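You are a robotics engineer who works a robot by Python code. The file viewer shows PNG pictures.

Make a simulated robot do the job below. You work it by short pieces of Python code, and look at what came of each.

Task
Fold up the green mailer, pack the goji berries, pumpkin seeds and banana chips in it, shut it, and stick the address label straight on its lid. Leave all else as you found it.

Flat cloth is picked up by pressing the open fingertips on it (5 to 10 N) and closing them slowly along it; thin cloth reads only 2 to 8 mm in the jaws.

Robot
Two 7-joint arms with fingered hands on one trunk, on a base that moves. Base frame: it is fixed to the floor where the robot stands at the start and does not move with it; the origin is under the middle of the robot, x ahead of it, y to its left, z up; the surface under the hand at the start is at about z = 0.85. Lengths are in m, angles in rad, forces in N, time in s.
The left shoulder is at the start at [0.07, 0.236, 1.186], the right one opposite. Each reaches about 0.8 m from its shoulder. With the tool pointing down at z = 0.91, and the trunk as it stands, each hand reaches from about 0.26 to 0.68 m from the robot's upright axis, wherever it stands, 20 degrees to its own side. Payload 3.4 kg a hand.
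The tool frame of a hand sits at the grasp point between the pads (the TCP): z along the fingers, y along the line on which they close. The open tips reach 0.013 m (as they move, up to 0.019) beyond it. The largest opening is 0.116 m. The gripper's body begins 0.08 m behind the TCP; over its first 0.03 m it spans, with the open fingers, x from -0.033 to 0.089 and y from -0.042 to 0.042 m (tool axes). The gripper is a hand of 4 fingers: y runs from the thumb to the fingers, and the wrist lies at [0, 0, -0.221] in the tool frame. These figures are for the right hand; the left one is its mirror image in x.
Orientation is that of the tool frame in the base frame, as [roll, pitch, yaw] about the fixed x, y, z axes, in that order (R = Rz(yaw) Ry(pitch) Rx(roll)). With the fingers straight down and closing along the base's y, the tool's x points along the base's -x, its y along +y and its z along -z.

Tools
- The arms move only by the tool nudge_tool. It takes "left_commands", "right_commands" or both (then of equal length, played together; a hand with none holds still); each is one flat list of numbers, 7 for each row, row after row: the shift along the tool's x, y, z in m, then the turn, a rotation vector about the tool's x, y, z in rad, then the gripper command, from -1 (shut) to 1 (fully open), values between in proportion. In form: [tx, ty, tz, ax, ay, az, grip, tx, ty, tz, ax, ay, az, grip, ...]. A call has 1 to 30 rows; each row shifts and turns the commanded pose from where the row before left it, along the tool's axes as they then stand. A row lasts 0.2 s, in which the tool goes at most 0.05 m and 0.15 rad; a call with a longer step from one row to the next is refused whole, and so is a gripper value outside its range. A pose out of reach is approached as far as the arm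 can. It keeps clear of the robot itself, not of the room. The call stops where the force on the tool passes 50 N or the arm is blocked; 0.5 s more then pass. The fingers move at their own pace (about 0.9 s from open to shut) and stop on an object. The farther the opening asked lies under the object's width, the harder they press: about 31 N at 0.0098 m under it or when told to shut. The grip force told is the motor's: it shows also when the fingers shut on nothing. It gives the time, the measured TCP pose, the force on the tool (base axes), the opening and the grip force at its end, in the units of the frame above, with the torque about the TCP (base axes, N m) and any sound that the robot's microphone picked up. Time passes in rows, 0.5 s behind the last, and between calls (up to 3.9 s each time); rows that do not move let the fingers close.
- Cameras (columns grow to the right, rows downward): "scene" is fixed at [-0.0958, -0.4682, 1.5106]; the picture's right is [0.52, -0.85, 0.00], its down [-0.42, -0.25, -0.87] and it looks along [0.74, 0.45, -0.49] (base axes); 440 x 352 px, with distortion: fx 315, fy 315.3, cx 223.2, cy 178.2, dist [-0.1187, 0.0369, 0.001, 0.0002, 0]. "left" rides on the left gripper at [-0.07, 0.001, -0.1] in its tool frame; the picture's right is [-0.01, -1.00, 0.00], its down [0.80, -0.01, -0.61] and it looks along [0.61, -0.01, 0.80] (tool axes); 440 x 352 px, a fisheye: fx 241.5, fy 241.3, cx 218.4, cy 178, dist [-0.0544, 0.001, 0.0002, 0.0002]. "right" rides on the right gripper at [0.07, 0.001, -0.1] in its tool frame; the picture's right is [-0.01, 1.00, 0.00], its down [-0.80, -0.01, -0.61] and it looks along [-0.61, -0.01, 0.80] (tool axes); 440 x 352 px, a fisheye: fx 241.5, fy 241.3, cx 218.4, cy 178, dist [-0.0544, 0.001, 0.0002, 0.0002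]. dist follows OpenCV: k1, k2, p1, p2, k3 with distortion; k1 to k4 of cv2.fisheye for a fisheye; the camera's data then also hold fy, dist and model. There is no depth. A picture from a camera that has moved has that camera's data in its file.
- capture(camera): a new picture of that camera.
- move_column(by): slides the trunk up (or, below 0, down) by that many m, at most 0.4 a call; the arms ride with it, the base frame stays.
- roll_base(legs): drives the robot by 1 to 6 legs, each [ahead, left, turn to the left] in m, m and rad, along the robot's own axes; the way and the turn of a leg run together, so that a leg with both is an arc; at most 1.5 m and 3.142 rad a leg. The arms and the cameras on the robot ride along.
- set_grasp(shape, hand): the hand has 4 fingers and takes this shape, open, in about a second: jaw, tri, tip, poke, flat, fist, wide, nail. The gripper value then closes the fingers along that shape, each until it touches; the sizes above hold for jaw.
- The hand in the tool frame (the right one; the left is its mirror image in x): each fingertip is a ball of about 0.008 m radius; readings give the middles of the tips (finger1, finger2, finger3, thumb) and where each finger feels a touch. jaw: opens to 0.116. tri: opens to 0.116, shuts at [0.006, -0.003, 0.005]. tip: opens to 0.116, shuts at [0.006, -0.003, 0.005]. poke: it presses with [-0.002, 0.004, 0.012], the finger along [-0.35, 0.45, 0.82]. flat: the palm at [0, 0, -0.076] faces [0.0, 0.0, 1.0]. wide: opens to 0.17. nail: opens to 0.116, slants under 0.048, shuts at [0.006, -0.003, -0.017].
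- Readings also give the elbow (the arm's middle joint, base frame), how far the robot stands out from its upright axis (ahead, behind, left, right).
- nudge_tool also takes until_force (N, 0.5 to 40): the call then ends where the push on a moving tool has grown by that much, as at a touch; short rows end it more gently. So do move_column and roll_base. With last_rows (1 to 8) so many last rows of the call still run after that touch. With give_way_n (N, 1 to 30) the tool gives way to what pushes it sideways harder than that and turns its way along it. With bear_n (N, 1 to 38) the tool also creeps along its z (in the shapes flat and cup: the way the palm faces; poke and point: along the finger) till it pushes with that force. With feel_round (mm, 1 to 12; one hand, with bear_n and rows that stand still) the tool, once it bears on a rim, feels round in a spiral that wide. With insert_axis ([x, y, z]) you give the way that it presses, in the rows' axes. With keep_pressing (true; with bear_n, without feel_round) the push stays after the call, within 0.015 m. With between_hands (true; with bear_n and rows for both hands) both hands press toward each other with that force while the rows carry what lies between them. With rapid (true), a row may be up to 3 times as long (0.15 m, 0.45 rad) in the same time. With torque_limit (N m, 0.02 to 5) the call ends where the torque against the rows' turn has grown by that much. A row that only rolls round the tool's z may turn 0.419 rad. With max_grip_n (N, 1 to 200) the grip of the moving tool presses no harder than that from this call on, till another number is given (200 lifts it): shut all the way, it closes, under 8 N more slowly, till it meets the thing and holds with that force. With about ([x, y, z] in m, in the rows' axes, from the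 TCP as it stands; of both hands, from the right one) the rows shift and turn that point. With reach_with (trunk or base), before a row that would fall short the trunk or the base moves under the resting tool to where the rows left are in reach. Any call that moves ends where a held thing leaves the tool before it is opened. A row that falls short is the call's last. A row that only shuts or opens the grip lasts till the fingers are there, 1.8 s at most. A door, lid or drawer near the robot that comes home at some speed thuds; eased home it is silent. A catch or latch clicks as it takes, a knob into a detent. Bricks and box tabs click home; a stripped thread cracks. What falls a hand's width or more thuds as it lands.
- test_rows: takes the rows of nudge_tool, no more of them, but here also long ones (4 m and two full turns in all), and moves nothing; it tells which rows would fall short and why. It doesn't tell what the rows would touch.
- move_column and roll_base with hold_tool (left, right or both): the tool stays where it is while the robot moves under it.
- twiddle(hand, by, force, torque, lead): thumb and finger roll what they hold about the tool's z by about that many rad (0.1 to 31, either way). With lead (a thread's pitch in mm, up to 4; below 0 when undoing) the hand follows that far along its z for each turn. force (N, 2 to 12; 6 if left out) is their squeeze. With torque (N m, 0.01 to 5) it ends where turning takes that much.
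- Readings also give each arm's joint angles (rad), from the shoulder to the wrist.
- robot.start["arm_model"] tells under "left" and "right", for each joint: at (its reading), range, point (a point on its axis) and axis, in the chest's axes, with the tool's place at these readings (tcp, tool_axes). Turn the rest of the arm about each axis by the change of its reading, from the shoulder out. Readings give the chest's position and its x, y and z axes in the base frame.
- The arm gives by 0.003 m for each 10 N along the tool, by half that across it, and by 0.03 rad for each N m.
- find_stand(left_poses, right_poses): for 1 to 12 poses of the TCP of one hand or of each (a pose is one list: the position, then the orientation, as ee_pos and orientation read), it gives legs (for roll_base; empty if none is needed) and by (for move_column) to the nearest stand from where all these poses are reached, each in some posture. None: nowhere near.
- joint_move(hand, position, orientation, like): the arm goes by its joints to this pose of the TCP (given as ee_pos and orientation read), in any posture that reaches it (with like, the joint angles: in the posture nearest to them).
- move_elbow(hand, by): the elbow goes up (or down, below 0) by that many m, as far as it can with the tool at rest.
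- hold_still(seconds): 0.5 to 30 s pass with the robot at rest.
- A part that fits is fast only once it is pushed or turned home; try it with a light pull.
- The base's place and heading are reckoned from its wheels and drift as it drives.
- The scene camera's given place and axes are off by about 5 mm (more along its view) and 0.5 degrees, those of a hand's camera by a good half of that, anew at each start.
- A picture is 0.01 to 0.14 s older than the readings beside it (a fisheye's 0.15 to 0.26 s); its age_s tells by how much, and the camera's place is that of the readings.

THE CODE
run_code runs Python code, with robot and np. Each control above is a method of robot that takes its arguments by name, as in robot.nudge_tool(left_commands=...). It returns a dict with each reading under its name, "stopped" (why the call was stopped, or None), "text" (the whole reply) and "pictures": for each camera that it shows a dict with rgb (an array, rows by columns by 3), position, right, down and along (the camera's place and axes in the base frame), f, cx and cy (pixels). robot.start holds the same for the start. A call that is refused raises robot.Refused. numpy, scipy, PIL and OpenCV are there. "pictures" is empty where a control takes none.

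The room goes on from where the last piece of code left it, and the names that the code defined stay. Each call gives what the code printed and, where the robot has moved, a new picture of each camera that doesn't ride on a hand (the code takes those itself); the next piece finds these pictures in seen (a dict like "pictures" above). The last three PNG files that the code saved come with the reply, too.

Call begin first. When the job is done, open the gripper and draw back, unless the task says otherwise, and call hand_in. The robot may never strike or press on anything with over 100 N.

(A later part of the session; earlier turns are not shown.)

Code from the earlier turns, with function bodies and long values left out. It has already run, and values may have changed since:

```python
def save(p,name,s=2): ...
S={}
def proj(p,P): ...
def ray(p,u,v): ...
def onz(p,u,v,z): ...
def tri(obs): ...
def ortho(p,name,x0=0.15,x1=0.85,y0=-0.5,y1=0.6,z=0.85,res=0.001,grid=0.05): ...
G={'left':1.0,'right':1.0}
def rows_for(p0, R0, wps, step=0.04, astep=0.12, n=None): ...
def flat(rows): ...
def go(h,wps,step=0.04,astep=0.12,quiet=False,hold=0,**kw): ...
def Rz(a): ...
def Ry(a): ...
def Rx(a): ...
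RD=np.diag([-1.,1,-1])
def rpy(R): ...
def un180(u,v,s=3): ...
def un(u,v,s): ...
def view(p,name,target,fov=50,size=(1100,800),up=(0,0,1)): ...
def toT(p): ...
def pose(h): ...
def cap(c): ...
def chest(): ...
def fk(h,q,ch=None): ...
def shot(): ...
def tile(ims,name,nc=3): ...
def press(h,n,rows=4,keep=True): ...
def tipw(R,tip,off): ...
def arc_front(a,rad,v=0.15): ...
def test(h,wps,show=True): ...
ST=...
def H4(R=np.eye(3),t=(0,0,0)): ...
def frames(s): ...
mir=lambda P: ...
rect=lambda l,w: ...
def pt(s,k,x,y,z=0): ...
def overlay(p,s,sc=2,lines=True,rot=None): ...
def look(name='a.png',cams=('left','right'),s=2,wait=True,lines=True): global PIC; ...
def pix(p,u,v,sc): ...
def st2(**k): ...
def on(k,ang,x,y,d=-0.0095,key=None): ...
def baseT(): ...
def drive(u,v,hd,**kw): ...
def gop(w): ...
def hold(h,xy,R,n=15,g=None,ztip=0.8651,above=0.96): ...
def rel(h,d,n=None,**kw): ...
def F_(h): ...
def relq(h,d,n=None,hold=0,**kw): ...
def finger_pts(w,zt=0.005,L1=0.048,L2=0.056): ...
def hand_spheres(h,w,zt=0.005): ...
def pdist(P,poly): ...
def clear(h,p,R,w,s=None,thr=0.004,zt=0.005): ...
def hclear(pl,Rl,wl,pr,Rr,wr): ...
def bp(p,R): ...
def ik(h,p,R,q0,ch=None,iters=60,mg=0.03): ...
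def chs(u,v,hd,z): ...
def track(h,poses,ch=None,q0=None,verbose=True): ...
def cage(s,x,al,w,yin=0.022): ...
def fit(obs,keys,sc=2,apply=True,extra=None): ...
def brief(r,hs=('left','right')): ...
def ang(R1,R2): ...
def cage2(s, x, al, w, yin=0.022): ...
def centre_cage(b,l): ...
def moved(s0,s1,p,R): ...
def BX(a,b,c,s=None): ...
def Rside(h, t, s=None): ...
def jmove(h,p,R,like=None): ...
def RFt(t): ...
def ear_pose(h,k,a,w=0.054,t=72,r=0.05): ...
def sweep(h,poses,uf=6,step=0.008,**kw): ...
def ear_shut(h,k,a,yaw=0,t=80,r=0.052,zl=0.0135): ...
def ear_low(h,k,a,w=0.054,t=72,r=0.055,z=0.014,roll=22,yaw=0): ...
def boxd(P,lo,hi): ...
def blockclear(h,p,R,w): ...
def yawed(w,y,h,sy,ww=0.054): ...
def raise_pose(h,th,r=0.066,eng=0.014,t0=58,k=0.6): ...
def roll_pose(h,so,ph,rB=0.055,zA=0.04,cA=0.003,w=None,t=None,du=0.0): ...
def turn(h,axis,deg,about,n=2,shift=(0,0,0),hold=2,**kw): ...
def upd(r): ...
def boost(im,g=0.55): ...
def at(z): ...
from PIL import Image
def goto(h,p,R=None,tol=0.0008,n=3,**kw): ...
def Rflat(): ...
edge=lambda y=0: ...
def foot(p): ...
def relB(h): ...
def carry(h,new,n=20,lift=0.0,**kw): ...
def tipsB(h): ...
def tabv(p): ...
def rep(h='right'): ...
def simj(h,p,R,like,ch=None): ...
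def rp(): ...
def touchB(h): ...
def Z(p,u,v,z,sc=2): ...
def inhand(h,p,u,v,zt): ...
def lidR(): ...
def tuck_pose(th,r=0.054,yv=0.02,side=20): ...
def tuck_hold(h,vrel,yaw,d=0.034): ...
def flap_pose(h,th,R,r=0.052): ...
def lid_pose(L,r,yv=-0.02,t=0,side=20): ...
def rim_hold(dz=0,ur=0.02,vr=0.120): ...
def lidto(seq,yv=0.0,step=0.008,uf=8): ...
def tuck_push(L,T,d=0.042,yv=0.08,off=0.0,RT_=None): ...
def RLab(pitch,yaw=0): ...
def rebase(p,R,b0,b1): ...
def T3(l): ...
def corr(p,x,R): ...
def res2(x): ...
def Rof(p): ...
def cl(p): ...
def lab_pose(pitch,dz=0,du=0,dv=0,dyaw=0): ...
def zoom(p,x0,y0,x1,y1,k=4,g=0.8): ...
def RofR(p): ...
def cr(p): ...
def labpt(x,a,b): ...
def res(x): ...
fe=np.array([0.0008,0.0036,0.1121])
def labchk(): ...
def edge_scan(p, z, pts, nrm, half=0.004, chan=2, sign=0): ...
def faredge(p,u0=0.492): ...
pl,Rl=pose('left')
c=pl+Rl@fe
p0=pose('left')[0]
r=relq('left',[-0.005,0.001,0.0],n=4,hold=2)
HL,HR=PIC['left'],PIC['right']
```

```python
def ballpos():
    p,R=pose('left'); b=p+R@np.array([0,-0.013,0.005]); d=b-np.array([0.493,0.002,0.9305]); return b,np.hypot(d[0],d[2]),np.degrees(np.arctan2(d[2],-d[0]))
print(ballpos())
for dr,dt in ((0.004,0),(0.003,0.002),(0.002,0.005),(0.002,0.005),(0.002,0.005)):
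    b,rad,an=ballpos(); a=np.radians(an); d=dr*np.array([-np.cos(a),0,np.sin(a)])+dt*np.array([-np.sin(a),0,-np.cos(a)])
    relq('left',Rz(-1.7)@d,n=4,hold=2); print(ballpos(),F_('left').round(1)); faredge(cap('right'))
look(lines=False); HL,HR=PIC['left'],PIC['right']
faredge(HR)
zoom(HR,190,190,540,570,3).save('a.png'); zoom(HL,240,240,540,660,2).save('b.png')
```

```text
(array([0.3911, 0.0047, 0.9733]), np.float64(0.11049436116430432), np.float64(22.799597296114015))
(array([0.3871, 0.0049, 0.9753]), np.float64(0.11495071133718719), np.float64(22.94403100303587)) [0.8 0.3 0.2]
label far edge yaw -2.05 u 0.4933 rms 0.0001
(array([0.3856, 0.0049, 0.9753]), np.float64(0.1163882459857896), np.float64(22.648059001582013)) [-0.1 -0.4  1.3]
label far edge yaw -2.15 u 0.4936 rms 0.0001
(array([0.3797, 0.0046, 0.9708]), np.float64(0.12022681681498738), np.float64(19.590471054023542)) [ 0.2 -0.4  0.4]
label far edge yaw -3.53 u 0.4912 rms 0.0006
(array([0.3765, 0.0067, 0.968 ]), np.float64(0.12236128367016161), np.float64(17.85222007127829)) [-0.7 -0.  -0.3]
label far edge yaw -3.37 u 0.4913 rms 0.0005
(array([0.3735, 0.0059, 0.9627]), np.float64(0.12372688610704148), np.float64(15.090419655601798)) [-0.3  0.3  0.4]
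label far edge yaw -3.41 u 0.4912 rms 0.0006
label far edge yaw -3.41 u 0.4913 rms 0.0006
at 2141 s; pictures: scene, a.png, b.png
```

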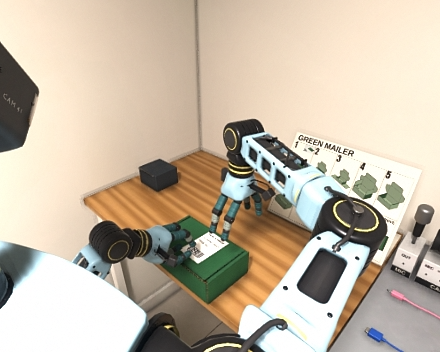

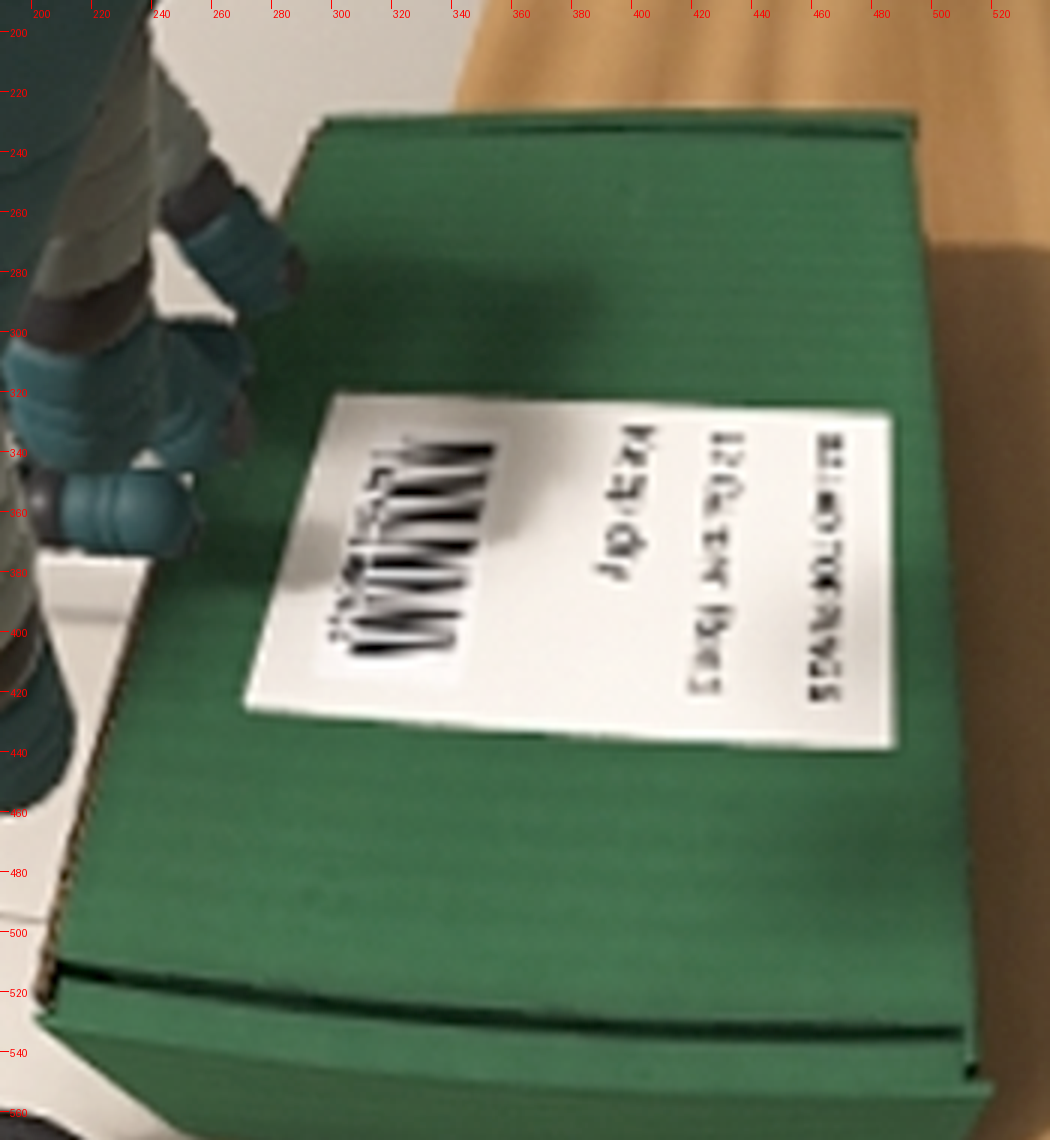

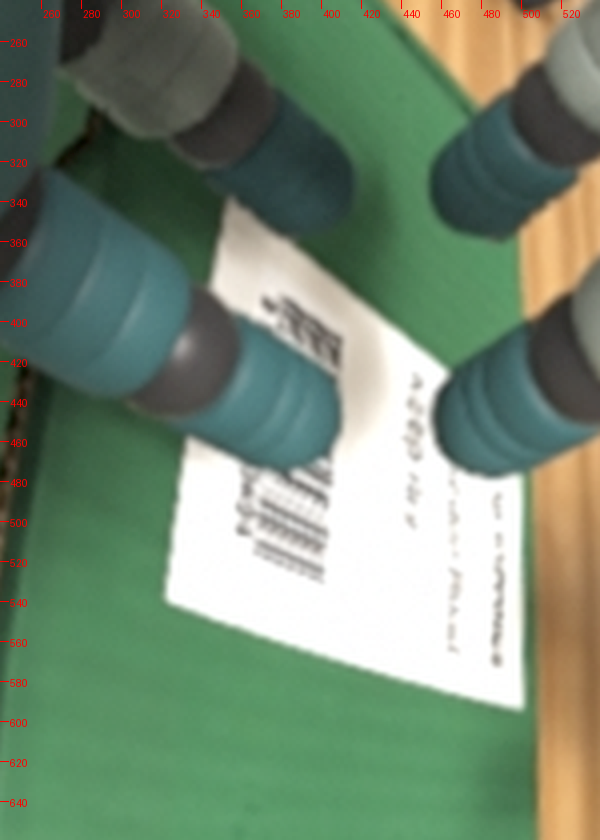

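```python
p,R=pose('left')
w=[(p+[-0.01,0.01,0.04],R),(np.array([0.34,0.24,1.05]),RLab(20,5))]
if 'every row' in test('left',w): go('left',w,step=0.02,hold=1)
w=[(np.array([0.435,0.03,1.04]),Rz(90)@Ry(8)@RD)]
if 'every row' in test('right',w): go('right',w,step=0.03,hold=2)
look(cams=('right',),lines=False); TB2=PIC['right']; q=cr(TB2)
boost(ortho(q,None,0.33,0.55,-0.13,0.17,z=0.9305,res=0.0003,grid=0.02),0.85).save('b.png')
def labmeas(pic,uf=0.502,un=0.388,vl=0.04,vr=-0.036,ub=0.511):
    q=cr(pic); o={}
    for nm,u0,ch,vs in(('far',uf,2,(-0.028,0.032)),('near',un,2,(-0.026,0.034)),('lidback',ub,-1,(-0.06,0.11))):
        e=edge_scan(q,0.9305,[(u0+0.029*(v-0.002),v) for v in np.linspace(*vs,40)],(1,0),half=0.005,chan=ch)
        k=np.polyfit(e[:,1],e[:,0],1); print(nm,'yaw',round(-np.degrees(k[0]),2),'u',round(np.polyval(k,0.002),4),'rms',np.std(e[:,0]-np.polyval(k,e[:,1])).round(4))
    for nm,v0 in(('left',vl),('right',vr)):
        e=edge_scan(q,0.9305,[(u,v0-0.029*(u-0.445)) for u in np.linspace(un+0.008,uf-0.008,50)],(0,1),half=0.005)
        k=np.polyfit(e[:,0],e[:,1],1); print(nm,'yaw',round(np.degrees(k[0]),2),'v',round(np.polyval(k,0.445),4),'rms',np.std(e[:,1]-np.polyval(k,e[:,0])).round(4))
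labmeas(TB2)
```

```text
every row is in reach
t=2145.7 stop=None
  left pT=[0.3412 0.2392 1.0513] z=[ 0.94  0.08 -0.34] y=[0.34 0.03 0.94] F=[ 0.4 -0.4  0.9] op=0.0105 gf=0.0 elb=[-0.1   0.12  0.96]
every row is in reach
t=2148.4 stop=None
  right pT=[0.4353 0.0275 1.0386] z=[-0.   -0.14 -0.99] y=[-1.  0.  0.] F=[-0.   0.2 -0.1] op=0.1162 gf=0.1 elb=[ 0.29 -0.21  1.24]
far yaw -3.13 u 0.5009 rms 0.0001
near yaw -3.22 u 0.3863 rms 0.0001
lidback yaw -1.76 u 0.5111 rms 0.0001
left yaw -3.34 v 0.0401 rms 0.0001
right yaw -3.0 v -0.0363 rms 0.0001
at 2149 s; pictures: scene, a.png, b.png
```

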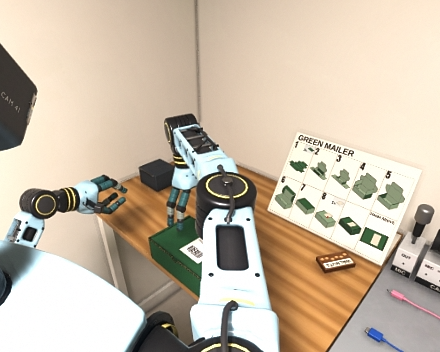

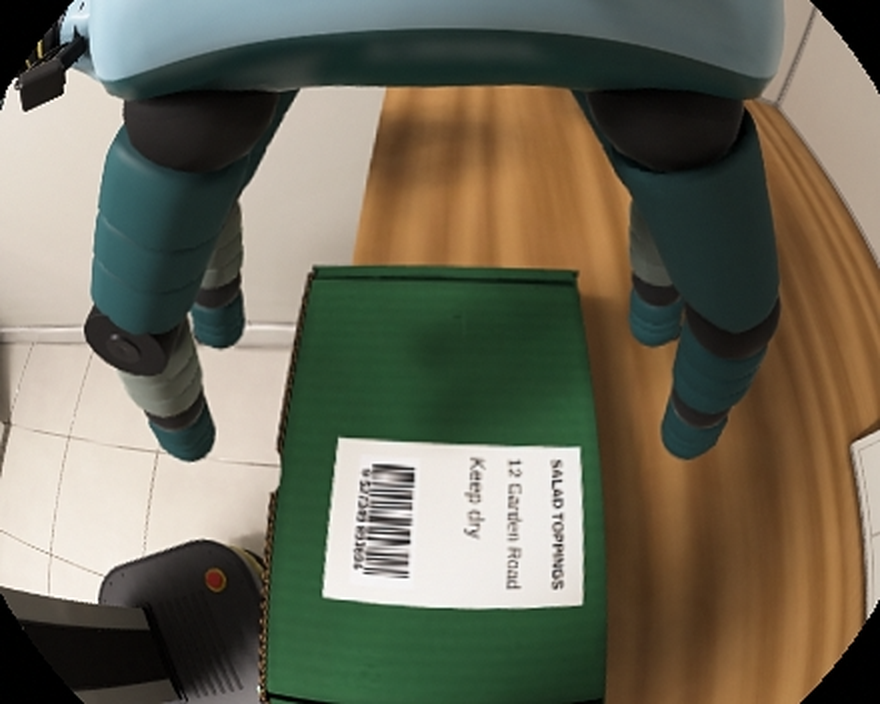

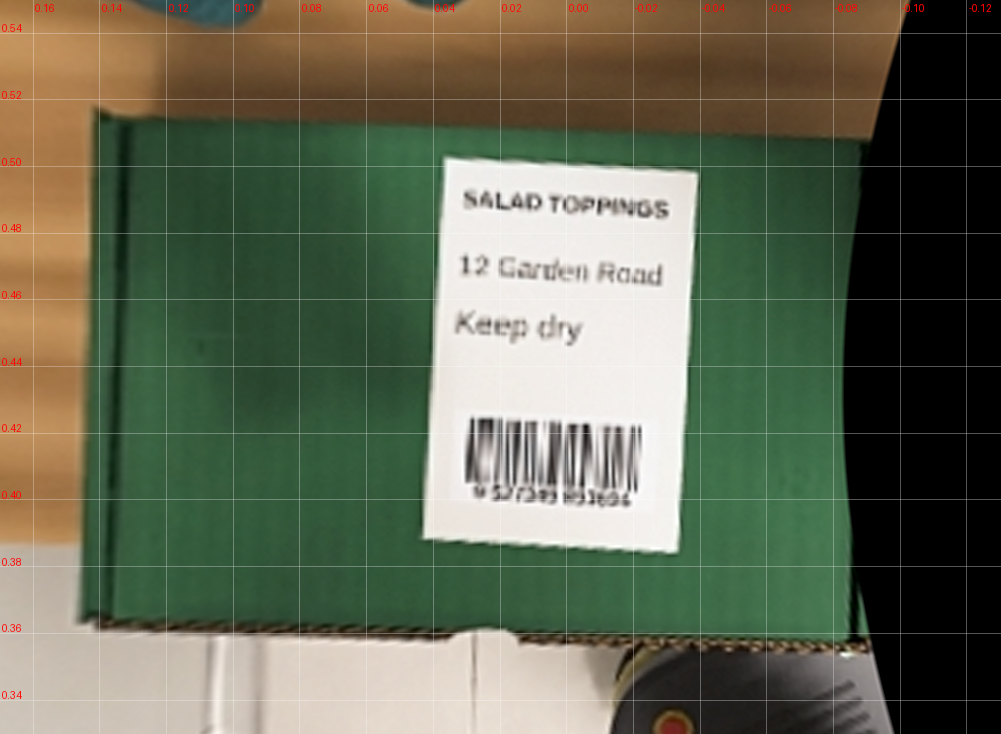

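```python
LC=np.array([0.4436,0.0019]); RPz=Rz(-3)@Rz(90)@RD
def lab_press(du,dv,w,F=13,T=3):
    c=np.r_[LC,0]+Rz(-3.15)@np.array([du,dv,0])
    go('right',[(c+[0,0,0.962],RPz,gop(w))],step=0.02,hold=6,quiet=True)
    goto('right',c+[0,0,0.950],RPz,step=0.01)
    r=relq('right',[0,0,-0.014],n=8,until_force=4)
    print('touch',r['stopped'] and r['stopped'][:30],pose('right')[0].round(4),F_('right').round(1))
    r=upd(robot.nudge_tool(right_commands=[0,0,0,0,0,0,G['right']]*int(T/0.2),bear_n=F))
    print('pressed',pose('right')[0].round(4),F_('right').round(1),[t is not None for t in S['right_touch']],round(S['right_opening'],4))
    return r
print(test('right',[(np.r_[LC,0.94],RPz)]))
r=lab_press(0,0,0.012); print(r['text'])
look(cams=('right',),lines=False)
```

```text
every row is in reach
every row is in reach
touch stopped in row 8 (right hand): [0.4452 0.0017 0.9429] [ 0.1 -0.4  0.8]
pressed [0.4451 0.0019 0.9424] [-0.8 -0.1 12.6] [False, False, True, True] 0.0116
time: 2159.7
left_ee_pos: [0.3813, 0.1625, 1.0518]
left_orientation: [1.919, -0.003, 1.448]
left_wrist_force: [0.0, -0.8, -0.5]
left_mean force: [0.03, -0.03, 0.03]
left_torque: [0.02, 0.02, 0.0]
left_opening: 0.0105
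left_gripper_force: 0.0
left_shape: jaw
left_fingertips: [[-0.0188, 0.0132, 0.0048], [0.0186, 0.013, 0.0046], [0.0192, -0.0129, 0.0054], [-0.0175, -0.0123, 0.0038]]
left_joint angles: [0.091, 0.265, 0.099, 2.154, 0.62, -1.054, -0.246]
left_elbow: [-0.0753, 0.1405, 0.9599]
right_ee_pos: [0.4358, -0.0907, 0.9424]
right_orientation: [-3.135, 0.003, -1.831]
right_wrist_force: [-0.8, 0.1, 12.6]
right_mean force: [0.76, -0.48, 12.0]
right_torque: [-0.02, -0.18, -0.01]
right_opening: 0.0116
right_gripper_force: 0.1
right_shape: jaw
right_fingertips: [[0.0187, 0.0131, 0.0053], [-0.0196, 0.0144, 0.0049], [-0.0187, -0.0149, 0.0047], [0.0193, -0.0142, 0.0043]]
right_touch: [-, -, [-0.0176, -0.0148, 0.0138], [0.0173, -0.014, 0.0141]]
right_joint angles: [1.459, 0.12, -1.564, 0.969, 1.477, -1.497, -1.801]
right_elbow: [0.2651, -0.3461, 1.1886]
right joints allow a turn about the tool's z of: [4.887, -1.047]
trunk travel left (down, up): [-0.725, 0.215]
robot x, y, heading: [-0.123, -0.1892, 0.232]
stands out: [0.627, 0.263, 0.368, 0.305]
chest position: [-0.1227, -0.1887, 1.2196]
chest axes: [[0.9733, 0.2294, -0.0009], [-0.2294, 0.9733, -0.0008], [0.0007, 0.001, 1.0]]
at 2160 s; pictures: scene, a.png
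```

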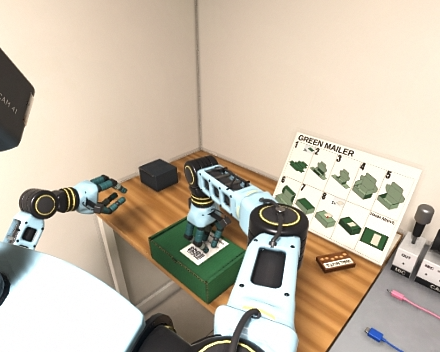

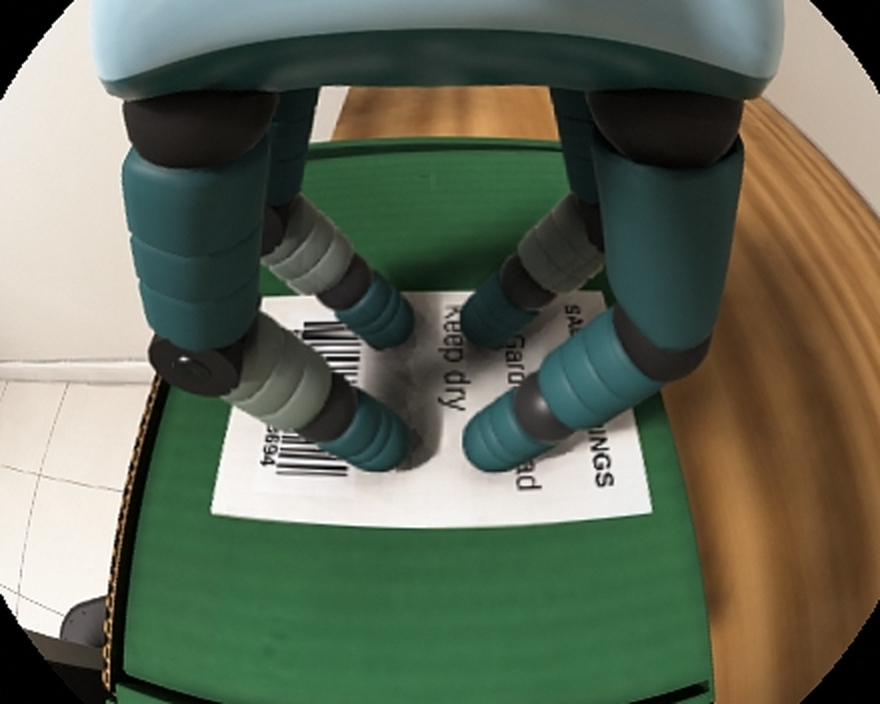

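```python
def lab_press(du,dv,w=0.006,F=13,T=2.0):
    relq('right',[0,0,0.014],n=3,hold=1)
    c=np.r_[LC,0]+Rz(-3.15)@np.array([du,dv,0])
    go('right',[(c+[0,0,0.956],RPz,gop(w))],step=0.02,hold=2,quiet=True)
    goto('right',c+[0,0,0.948],RPz,step=0.01,n=2)
    r=relq('right',[0,0,-0.012],n=6,until_force=4)
    r=upd(robot.nudge_tool(right_commands=[0,0,0,0,0,0,G['right']]*int(T/0.2),bear_n=F))
    print(du,dv,r['stopped'],pose('right')[0].round(4),F_('right').round(1),[int(t is not None) for t in S['right_touch']])
    return r
for du,dv in ((0.037,0.011),(0.037,-0.011),(0.012,-0.011),(0.012,0.011),(-0.016,0.011),(-0.016,-0.011),(-0.04,-0.011),(-0.04,0.011)):
    r=lab_press(du,dv)
    if r['stopped']: break
relq('right',[0,0,0.02],n=3,hold=1)
w=[(np.array([0.435,0.03,1.04]),Rz(90)@Ry(8)@RD,1)]
go('right',w,step=0.03,hold=5)
look(cams=('right',),lines=False); TB3=PIC['right']; labmeas(TB3)
```

```text
NEW stopped in row 4 (right hand) the force on the tool changed by as much as was asked; the commanded pose now lies on the row's line, as far along as the tool got
0.037 0.011 None [0.4818 0.0114 0.9416] [ 2.7  1.  13.6] [0, 0, 1, 1]
0.037 -0.011 None [ 0.4799 -0.0102  0.9445] [ 3.1  0.8 14.6] [0, 0, 1, 1]
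0.012 -0.011 None [ 0.4573 -0.0093  0.9424] [ 1.5 -1.4 13.3] [0, 0, 1, 1]
0.012 0.011 None [0.4578 0.0129 0.9424] [ 2.3  0.8 13.1] [1, 0, 1, 1]
-0.016 0.011 None [0.4272 0.0157 0.9417] [ 0.1 -0.5 13.4] [0, 0, 1, 1]
-0.016 -0.011 None [ 0.4276 -0.0075  0.942 ] [ 1.9 -0.8 14.1] [0, 0, 1, 1]
-0.04 -0.011 None [ 0.4039 -0.0043  0.9428] [ 0.4  0.4 14.4] [0, 0, 1, 1]
-0.04 0.011 None [0.4048 0.0154 0.9414] [ 0.7 -1.8 13.3] [0, 0, 1, 1]
t=2226.1 stop=None
  right pT=[0.434  0.0317 1.0414] z=[-0.   -0.14 -0.99] y=[-1.  0.  0.] F=[0.  0.4 0. ] op=0.1157 gf=0.1 elb=[ 0.28 -0.2   1.23]
far yaw -3.14 u 0.5007 rms 0.0001
near yaw -3.17 u 0.3861 rms 0.0001
lidback yaw -1.75 u 0.511 rms 0.0001
left yaw -3.31 v 0.0415 rms 0.0001
right yaw -2.94 v -0.035 rms 0.0001
at 2227 s; pictures: scene, a.png
```

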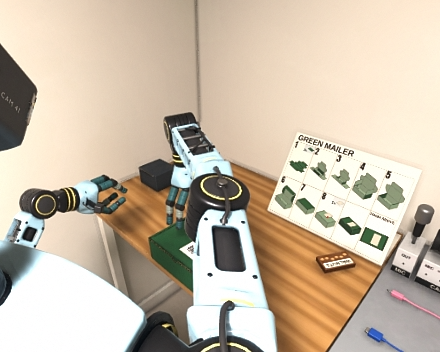

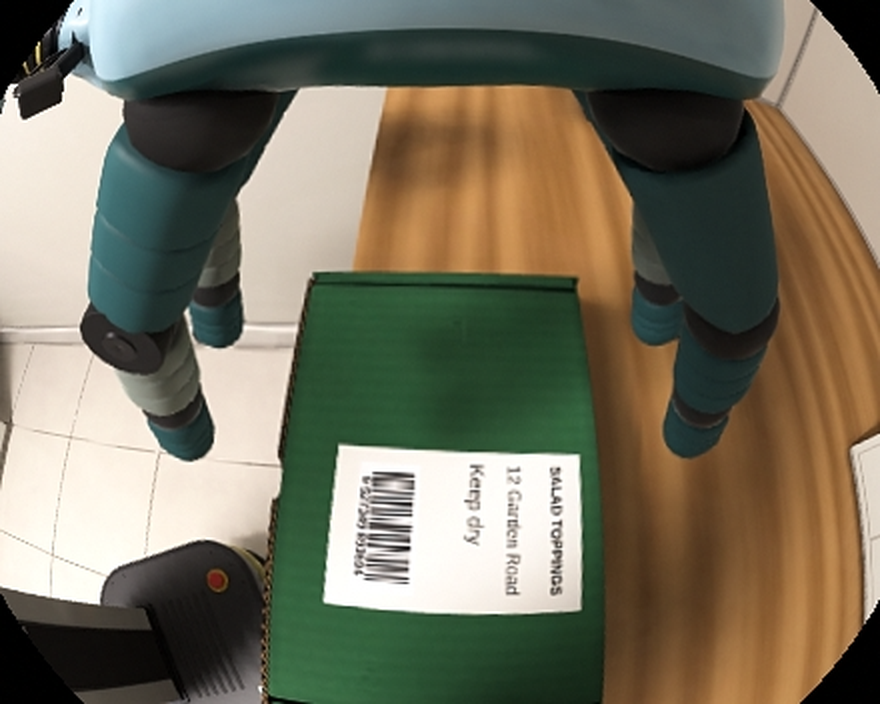

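```python
c=np.r_[LC,0]
go('right',[(c+[0,0,0.975],RPz,gop(0.006))],step=0.03,hold=8,quiet=True)
goto('right',c+[0,0,0.949],RPz,step=0.01,n=2)
r=relq('right',[0,0,-0.010],n=6,until_force=2)
r=upd(robot.nudge_tool(right_commands=[0,0,0,0,0,0,G['right']]*8,bear_n=3)); print(pose('right')[0].round(4),F_('right').round(1))
P0=cap('right')
p,R=pose('right'); d=R.T@np.array([-0.001,0,0])
r=upd(robot.nudge_tool(right_commands=flat([list(d)+[0,0,0,G['right']]]*10),bear_n=3)); print(r['stopped'],pose('right')[0].round(4),F_('right').round(1))
P1=cap('right')
relq('right',[0,0,0.02],n=4,hold=1)
go('right',[(np.array([0.435,0.03,1.04]),Rz(90)@Ry(8)@RD,1)],step=0.03,hold=8)
look(cams=('right',),lines=False); TB4=PIC['right']; labmeas(TB4)
tile([overlay(P0,ST,1.5,False),overlay(P1,ST,1.5,False)],'b.png',2)
```

```text
[0.4457 0.0005 0.9424] [-0.3 -0.2  3.6]
None [ 0.4363 -0.0003  0.9423] [0.4 0.2 3.2]
t=2242.1 stop=None
  right pT=[0.4328 0.0282 1.0425] z=[-0.   -0.14 -0.99] y=[-1.  0.  0.] F=[ 0.4  0.3 -0.5] op=0.1159 gf=0.1 elb=[ 0.28 -0.21  1.23]
far yaw -3.15 u 0.501 rms 0.0001
near yaw -3.15 u 0.3865 rms 0.0001
lidback yaw -1.77 u 0.5112 rms 0.0001
left yaw -3.38 v 0.0409 rms 0.0001
right yaw -2.97 v -0.0354 rms 0.0001
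at 2243 s; pictures: scene, a.png, b.png
```

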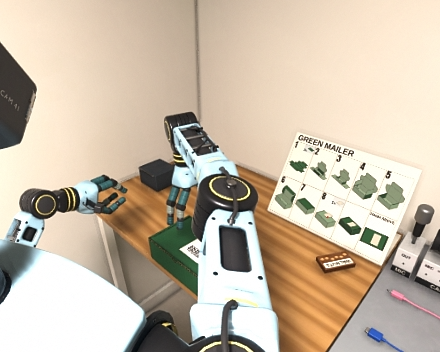

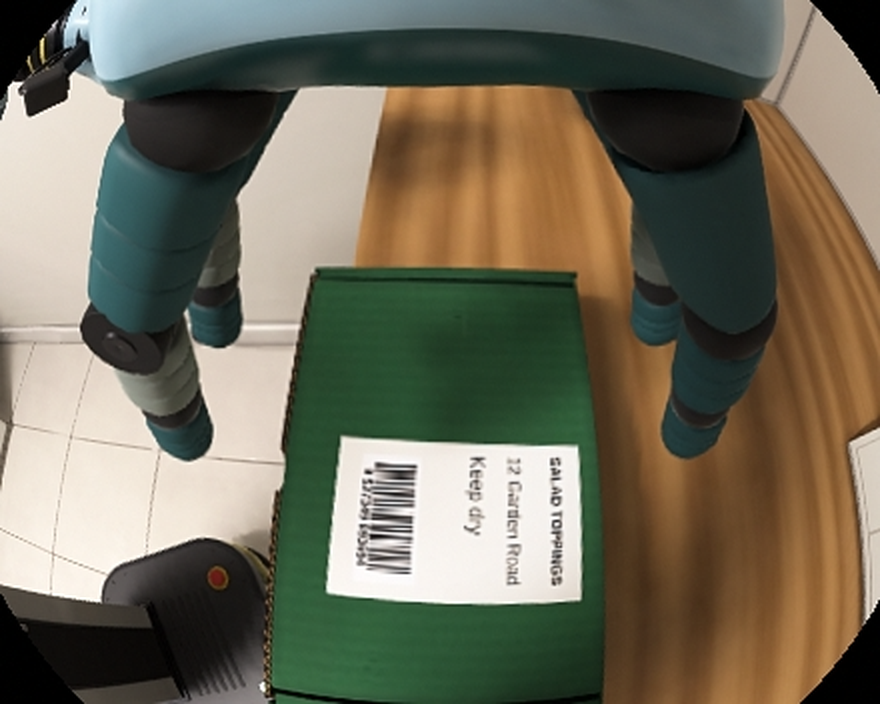

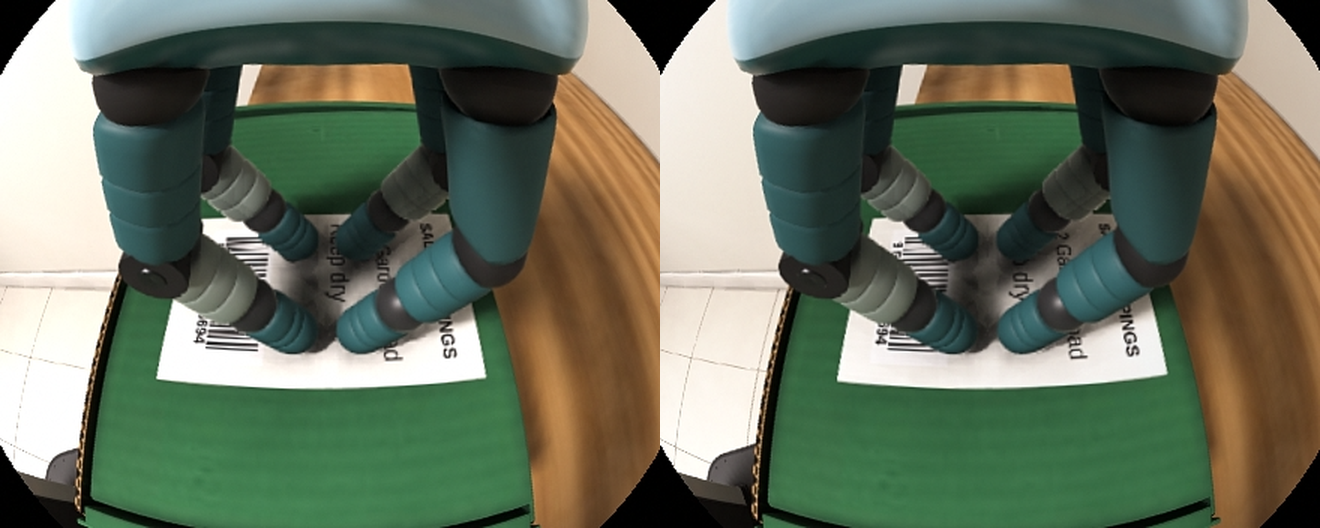

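```python
go('right',[(np.r_[LC,0]+[-0.05,0,0.975],RPz,gop(0.006))],step=0.03,hold=8,quiet=True)
for du,dv in ((-0.058,0.011),(-0.058,-0.011),(-0.05,0.0),(-0.011,0.0),(0.025,0.0)):
    r=lab_press(du,dv,F=14,T=2.4)
    if r['stopped']: break
relq('right',[0,0,0.02],n=3,hold=1)
go('right',[(np.array([0.435,0.03,1.04]),Rz(90)@Ry(8)@RD,1)],step=0.03,hold=8)
look(cams=('right',),lines=False); labmeas(PIC['right'])
Rpush=RLab(12,-1.7)
w=[(np.array([0.29,0.10,0.98]),Rpush),(np.array([0.32,0.023,0.89]),Rpush),(np.array([0.38,0.023,0.89]),Rpush)]
track('left',w); test('left',w)
for p,R in w: print(clear('left',p,R,0.0,thr=0.01))
```

```text
-0.058 0.011 None [0.3849 0.0133 0.9389] [ 2.5 -0.6 13.9] [0, 0, 1, 1]
   NEW stopped in row 4 (right hand) the held thing left the tool; the commanded pose is now the measured one
-0.058 -0.011 None [ 0.3843 -0.0043  0.9398] [ 0.4  1.2 13.9] [0, 0, 1, 1]
-0.05 0.0 None [0.3939 0.0052 0.9406] [ 3.1  0.4 14.8] [0, 0, 1, 1]
-0.011 0.0 None [0.4315 0.0013 0.943 ] [ 1.9 -0.5 13.1] [0, 0, 1, 1]
0.025 0.0 None [ 0.4691 -0.0011  0.9433] [ 1.7 -1.2 14.7] [0, 1, 1, 1]
t=2289.1 stop=None
  right pT=[0.4342 0.0349 1.0414] z=[ 0.   -0.14 -0.99] y=[-1.   -0.01  0.  ] F=[ 0.4 -0.3  0.2] op=0.1160 gf=0.1 elb=[ 0.27 -0.19  1.23]
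far yaw -3.16 u 0.5015 rms 0.0
near yaw -3.18 u 0.3872 rms 0.0001
lidback yaw -1.78 u 0.5116 rms 0.0001
left yaw -3.41 v 0.0399 rms 0.0001
right yaw -2.86 v -0.0362 rms 0.0001
   left 0 [-0.43  0.17 -0.11  2.34  0.59 -0.59 -0.47] elb [-0.21  0.03  0.96] wr [0.07 0.11 1.03]
   left 0 [-0.43  0.03 -0.33  2.02  0.47 -0.28 -0.59] elb [-0.2  -0.01  0.96] wr [0.1  0.03 0.94]
   left 0 [-0.24 -0.08 -0.32  1.83  0.43 -0.32 -0.6 ] elb [-0.14 -0.01  0.95] wr [0.16 0.03 0.94]
every row is in reach
{}
{}
{'finc+:F': -8, 'finc+:L': -8, 'finc+:T': -8, 'finc-:base': 7, 'finc-:F': -10, 'finc-:T': -5, 'finc-:table': 10, 'fino+:F': -8, 'fino+:L': -8, 'fino+:T': -8, 'fino-:base': 7, 'fino-:F': -10, 'fino-:T': -5, 'fino-:table': 10}
at 2290 s; pictures: scene, a.png
```

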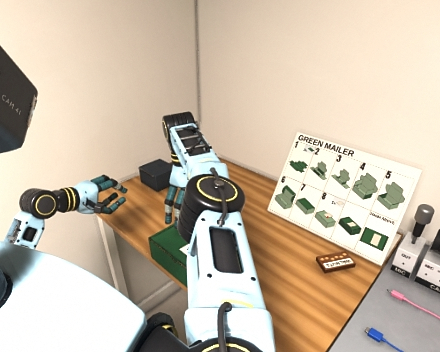

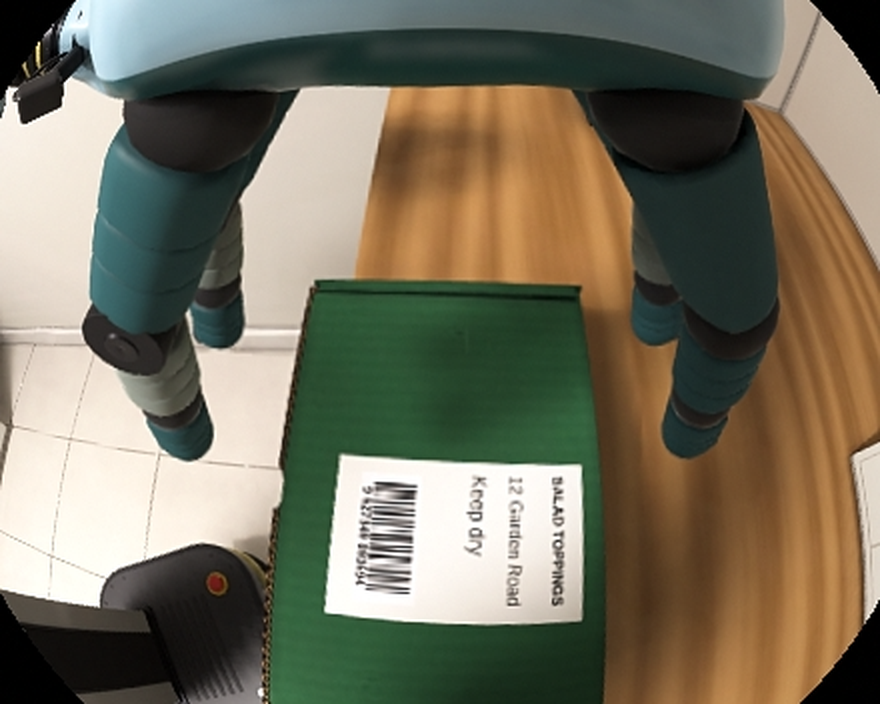

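```python
wr=(np.array([0.46,-0.12,1.06]),Rz(90)@Ry(-3)@RD)
if 'every row' in test('right',[wr]): go('right',[wr],step=0.03,hold=1,quiet=True)
Rpush=RLab(15,-1.7)
w=[(np.array([0.29,0.10,1.0]),Rpush,gop(0.004)),(np.array([0.315,0.025,0.905]),Rpush)]
if 'every row' in test('left',w+[(np.array([0.375,0.023,0.905]),Rpush)]):
    go('left',w,step=0.025,hold=2)
    goto('left',np.array([0.33,0.025,0.903]),Rpush,step=0.01)
    look(cams=('left',),lines=False)
    r=relq('left',Rz(-1.7)@np.array([0.045,0,0]),n=15,hold=1,until_force=7); brief(r,('left',))
    relq('left',[-0.03,0,0],n=3,hold=1)
    w=[(np.array([0.32,0.10,1.0]),Rpush,1),(np.array([0.36,0.24,1.05]),RLab(25,-30))]
    if 'every row' in test('left',w): go('left',w,step=0.025,hold=2)
    overlay(cap('right'),ST,2,False).save('b.png')
    sc=cap('scene'); boost(view(sc,None,BX(0.03,0,0.06),fov=26),0.8).save('c.png')
```

```text
every row is in reach
every row is in reach
t=2295.9 stop=None
  left pT=[0.312  0.027  0.9045] z=[ 0.97 -0.03 -0.26] y=[ 0.26 -0.01  0.97] F=[ 0.  -0.1 -1. ] op=0.0032 gf=0.1 elb=[-0.2  -0.01  0.96]
t=2301.9 stop=None
  left pT=[0.3725 0.0245 0.9014] z=[ 0.97 -0.03 -0.26] y=[ 0.26 -0.01  0.97] F=[-0.6 -0.7 -1. ] op=0.0036 gf=0.1 elb=[-0.15 -0.02  0.95]
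  | left_touch: [[-0.0203, 0.0111, 0.0146], [0.0163, 0.0115, 0.0133], -, -]
every row is in reach
t=2307.0 stop=None
  left pT=[0.3583 0.2363 1.0498] z=[ 0.78 -0.45 -0.43] y=[ 0.37 -0.22  0.9 ] F=[ 0.3 -0.6 -0.3] op=0.1154 gf=0.1 elb=[-0.07  0.21  1.02]
at 2307 s; pictures: scene, a.png, b.png, c.png
```

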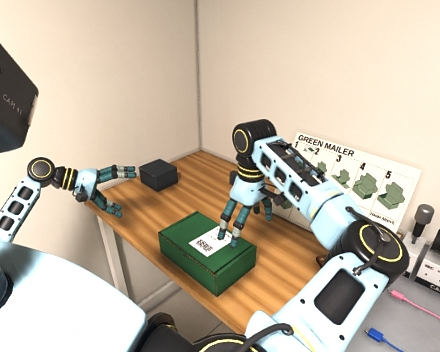

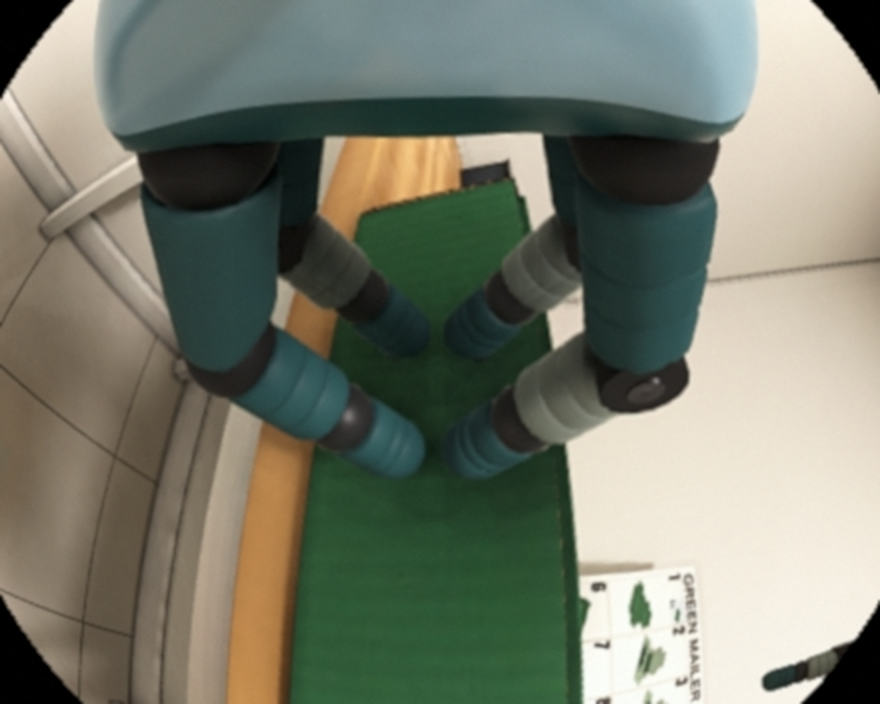

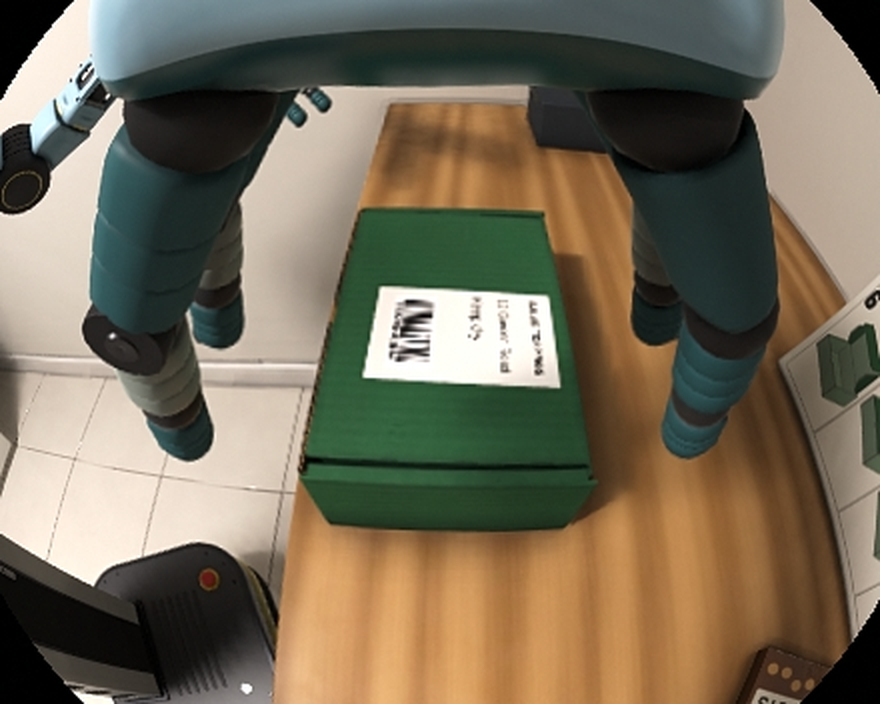

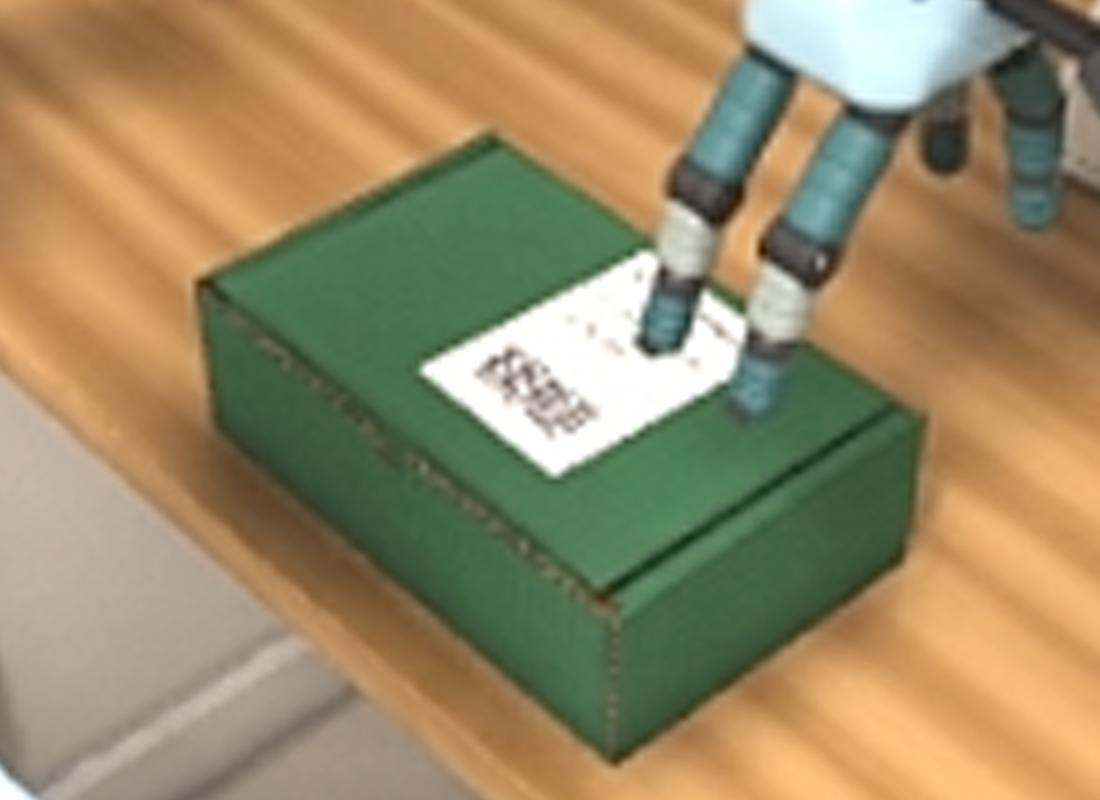

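```python
wr=[(np.array([0.40,-0.24,1.10]),Rz(45)@RD,1)]
if 'every row' in test('right',wr): go('right',wr,step=0.03,hold=1,quiet=True)
drive(-0.20,-0.10,8)
s1=cap('scene')
for i in range(3): upd(robot.hold_still(seconds=30))
s2=cap('scene'); brief(robot.hold_still(seconds=0.5))
tile([view(s,None,BX(0.03,0,0.06),fov=20,size=(700,520)) for s in(s1,s2)],'a.png',2)
st=Image.fromarray(robot.start['pictures']['scene']['rgb']).resize((880,704),Image.LANCZOS)
tile([st,Image.fromarray(s2['rgb']).resize((880,704),Image.LANCZOS)],'b.png',2)
```

```text
every row is in reach
t=2311.8 stop=None
  left pT=[0.3572 0.1898 1.049 ] z=[ 0.61 -0.66 -0.43] y=[ 0.29 -0.32  0.9 ] F=[0.3 0.3 0.8] op=0.1154 gf=0.1 elb=[-0.06  0.3   1.02]
  right pT=[ 0.2525 -0.2816  1.1005] z=[ 0.    0.01 -1.  ] y=[-0.46  0.89  0.  ] F=[-0.3  0.3 -0.1] op=0.1160 gf=0.1 elb=[ 0.09 -0.52  1.22]
(np.float64(-0.19746411118201135), np.float64(-0.09932559989800344), np.float64(7.874703875058073)) [0.634, 0.263, 0.444, 0.529]
t=2402.3 stop=None
  left pT=[0.3571 0.1902 1.049 ] z=[ 0.61 -0.66 -0.43] y=[ 0.29 -0.32  0.9 ] F=[-0.6 -0.3  0.7] op=0.1154 gf=0.0 elb=[-0.06  0.3   1.02]
  right pT=[ 0.2523 -0.2813  1.1006] z=[ 0.    0.01 -1.  ] y=[-0.46  0.89  0.  ] F=[ 1.  -0.7 -0.5] op=0.1160 gf=0.1 elb=[ 0.09 -0.52  1.22]
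at 2402 s; pictures: scene, a.png, b.png
```

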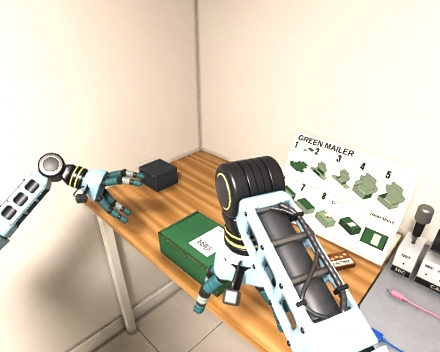

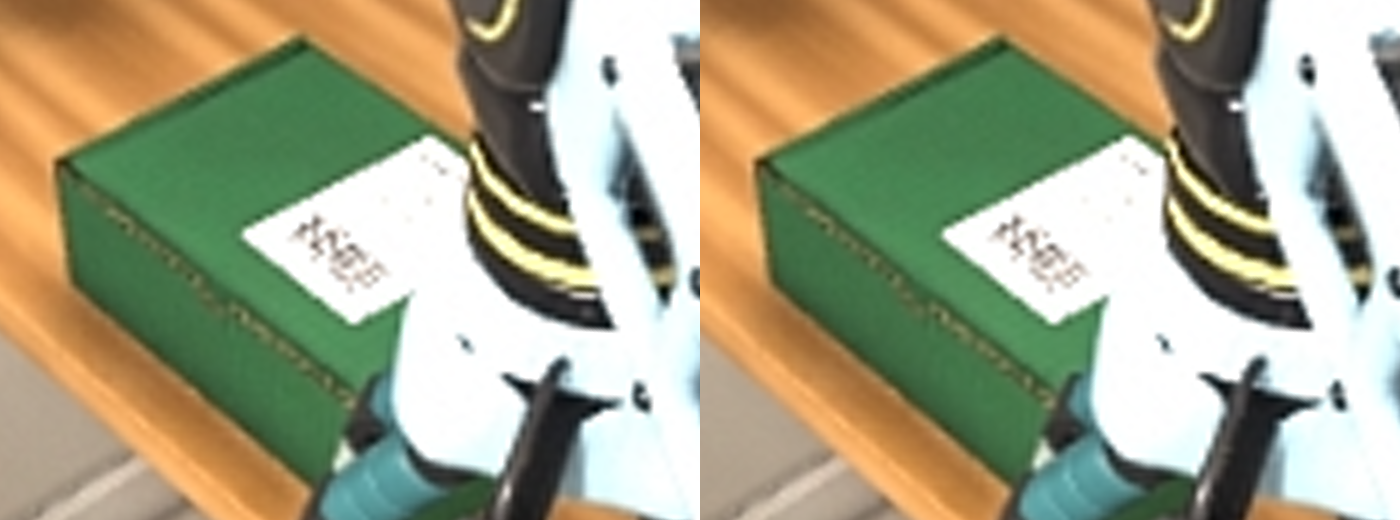

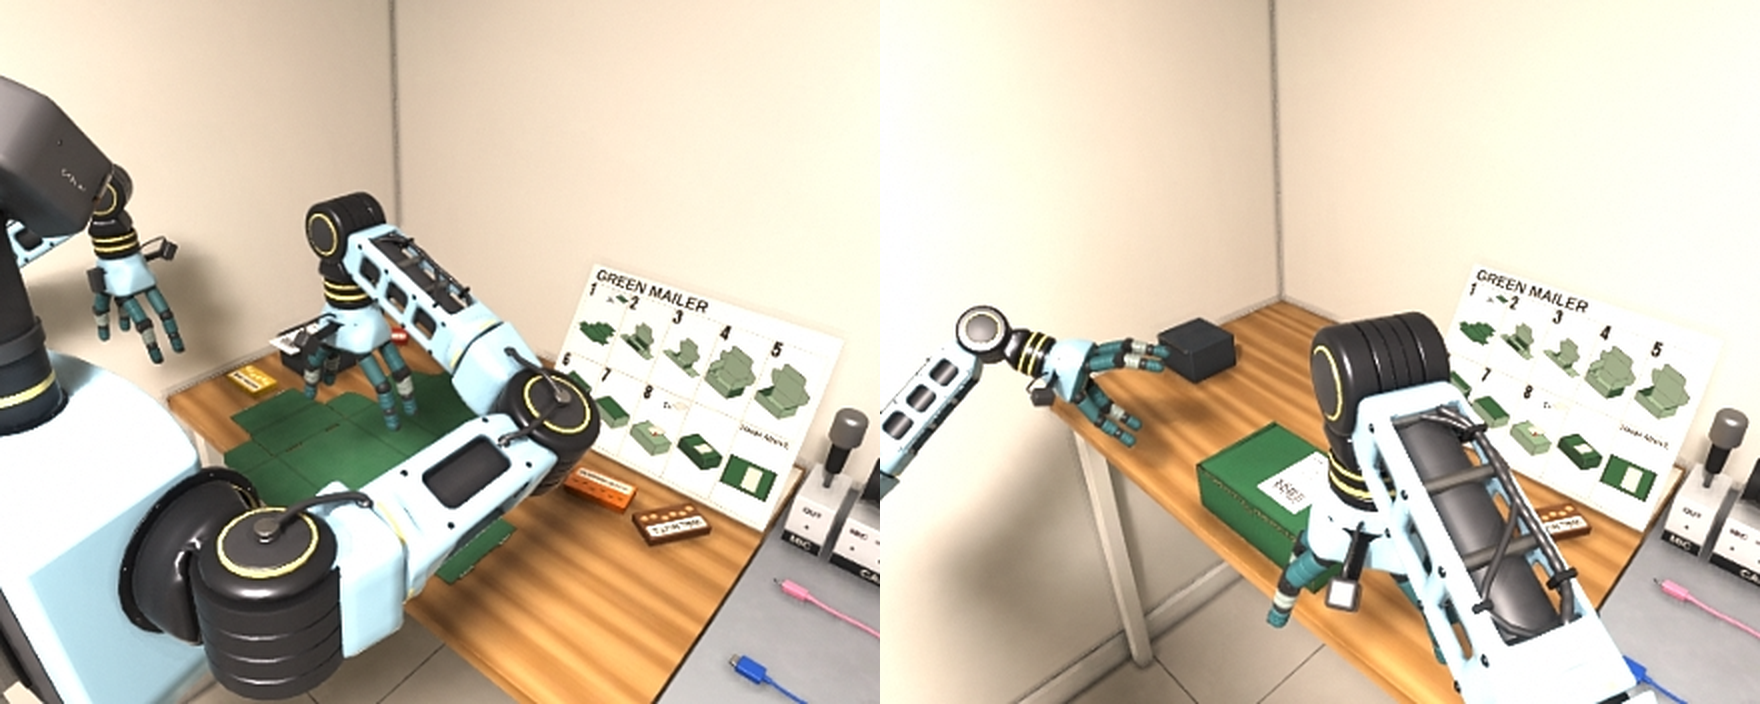

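```python
drive(-0.36,-0.06,8)
sc=cap('scene'); view(sc,'a.png',BX(0.08,-0.03,0.05),fov=42)
```

```text
t=2404.2 stop=None
  left pT=[0.1962 0.2286 1.0494] z=[ 0.61 -0.67 -0.43] y=[ 0.29 -0.32  0.9 ] F=[-0.7 -0.1  0.5] op=0.1154 gf=0.1 elb=[-0.21  0.34  1.01]
  right pT=[ 0.0891 -0.2428  1.1006] z=[ 0.01  0.01 -1.  ] y=[-0.45  0.89  0.  ] F=[-0.7 -1.2 -0.3] op=0.1160 gf=0.1 elb=[-0.07 -0.49  1.22]
(np.float64(-0.35981085357868736), np.float64(-0.0675857947129158), np.float64(7.359041859440332)) [0.632, 0.263, 0.445, 0.528]
at 2404 s; pictures: scene, a.png
```

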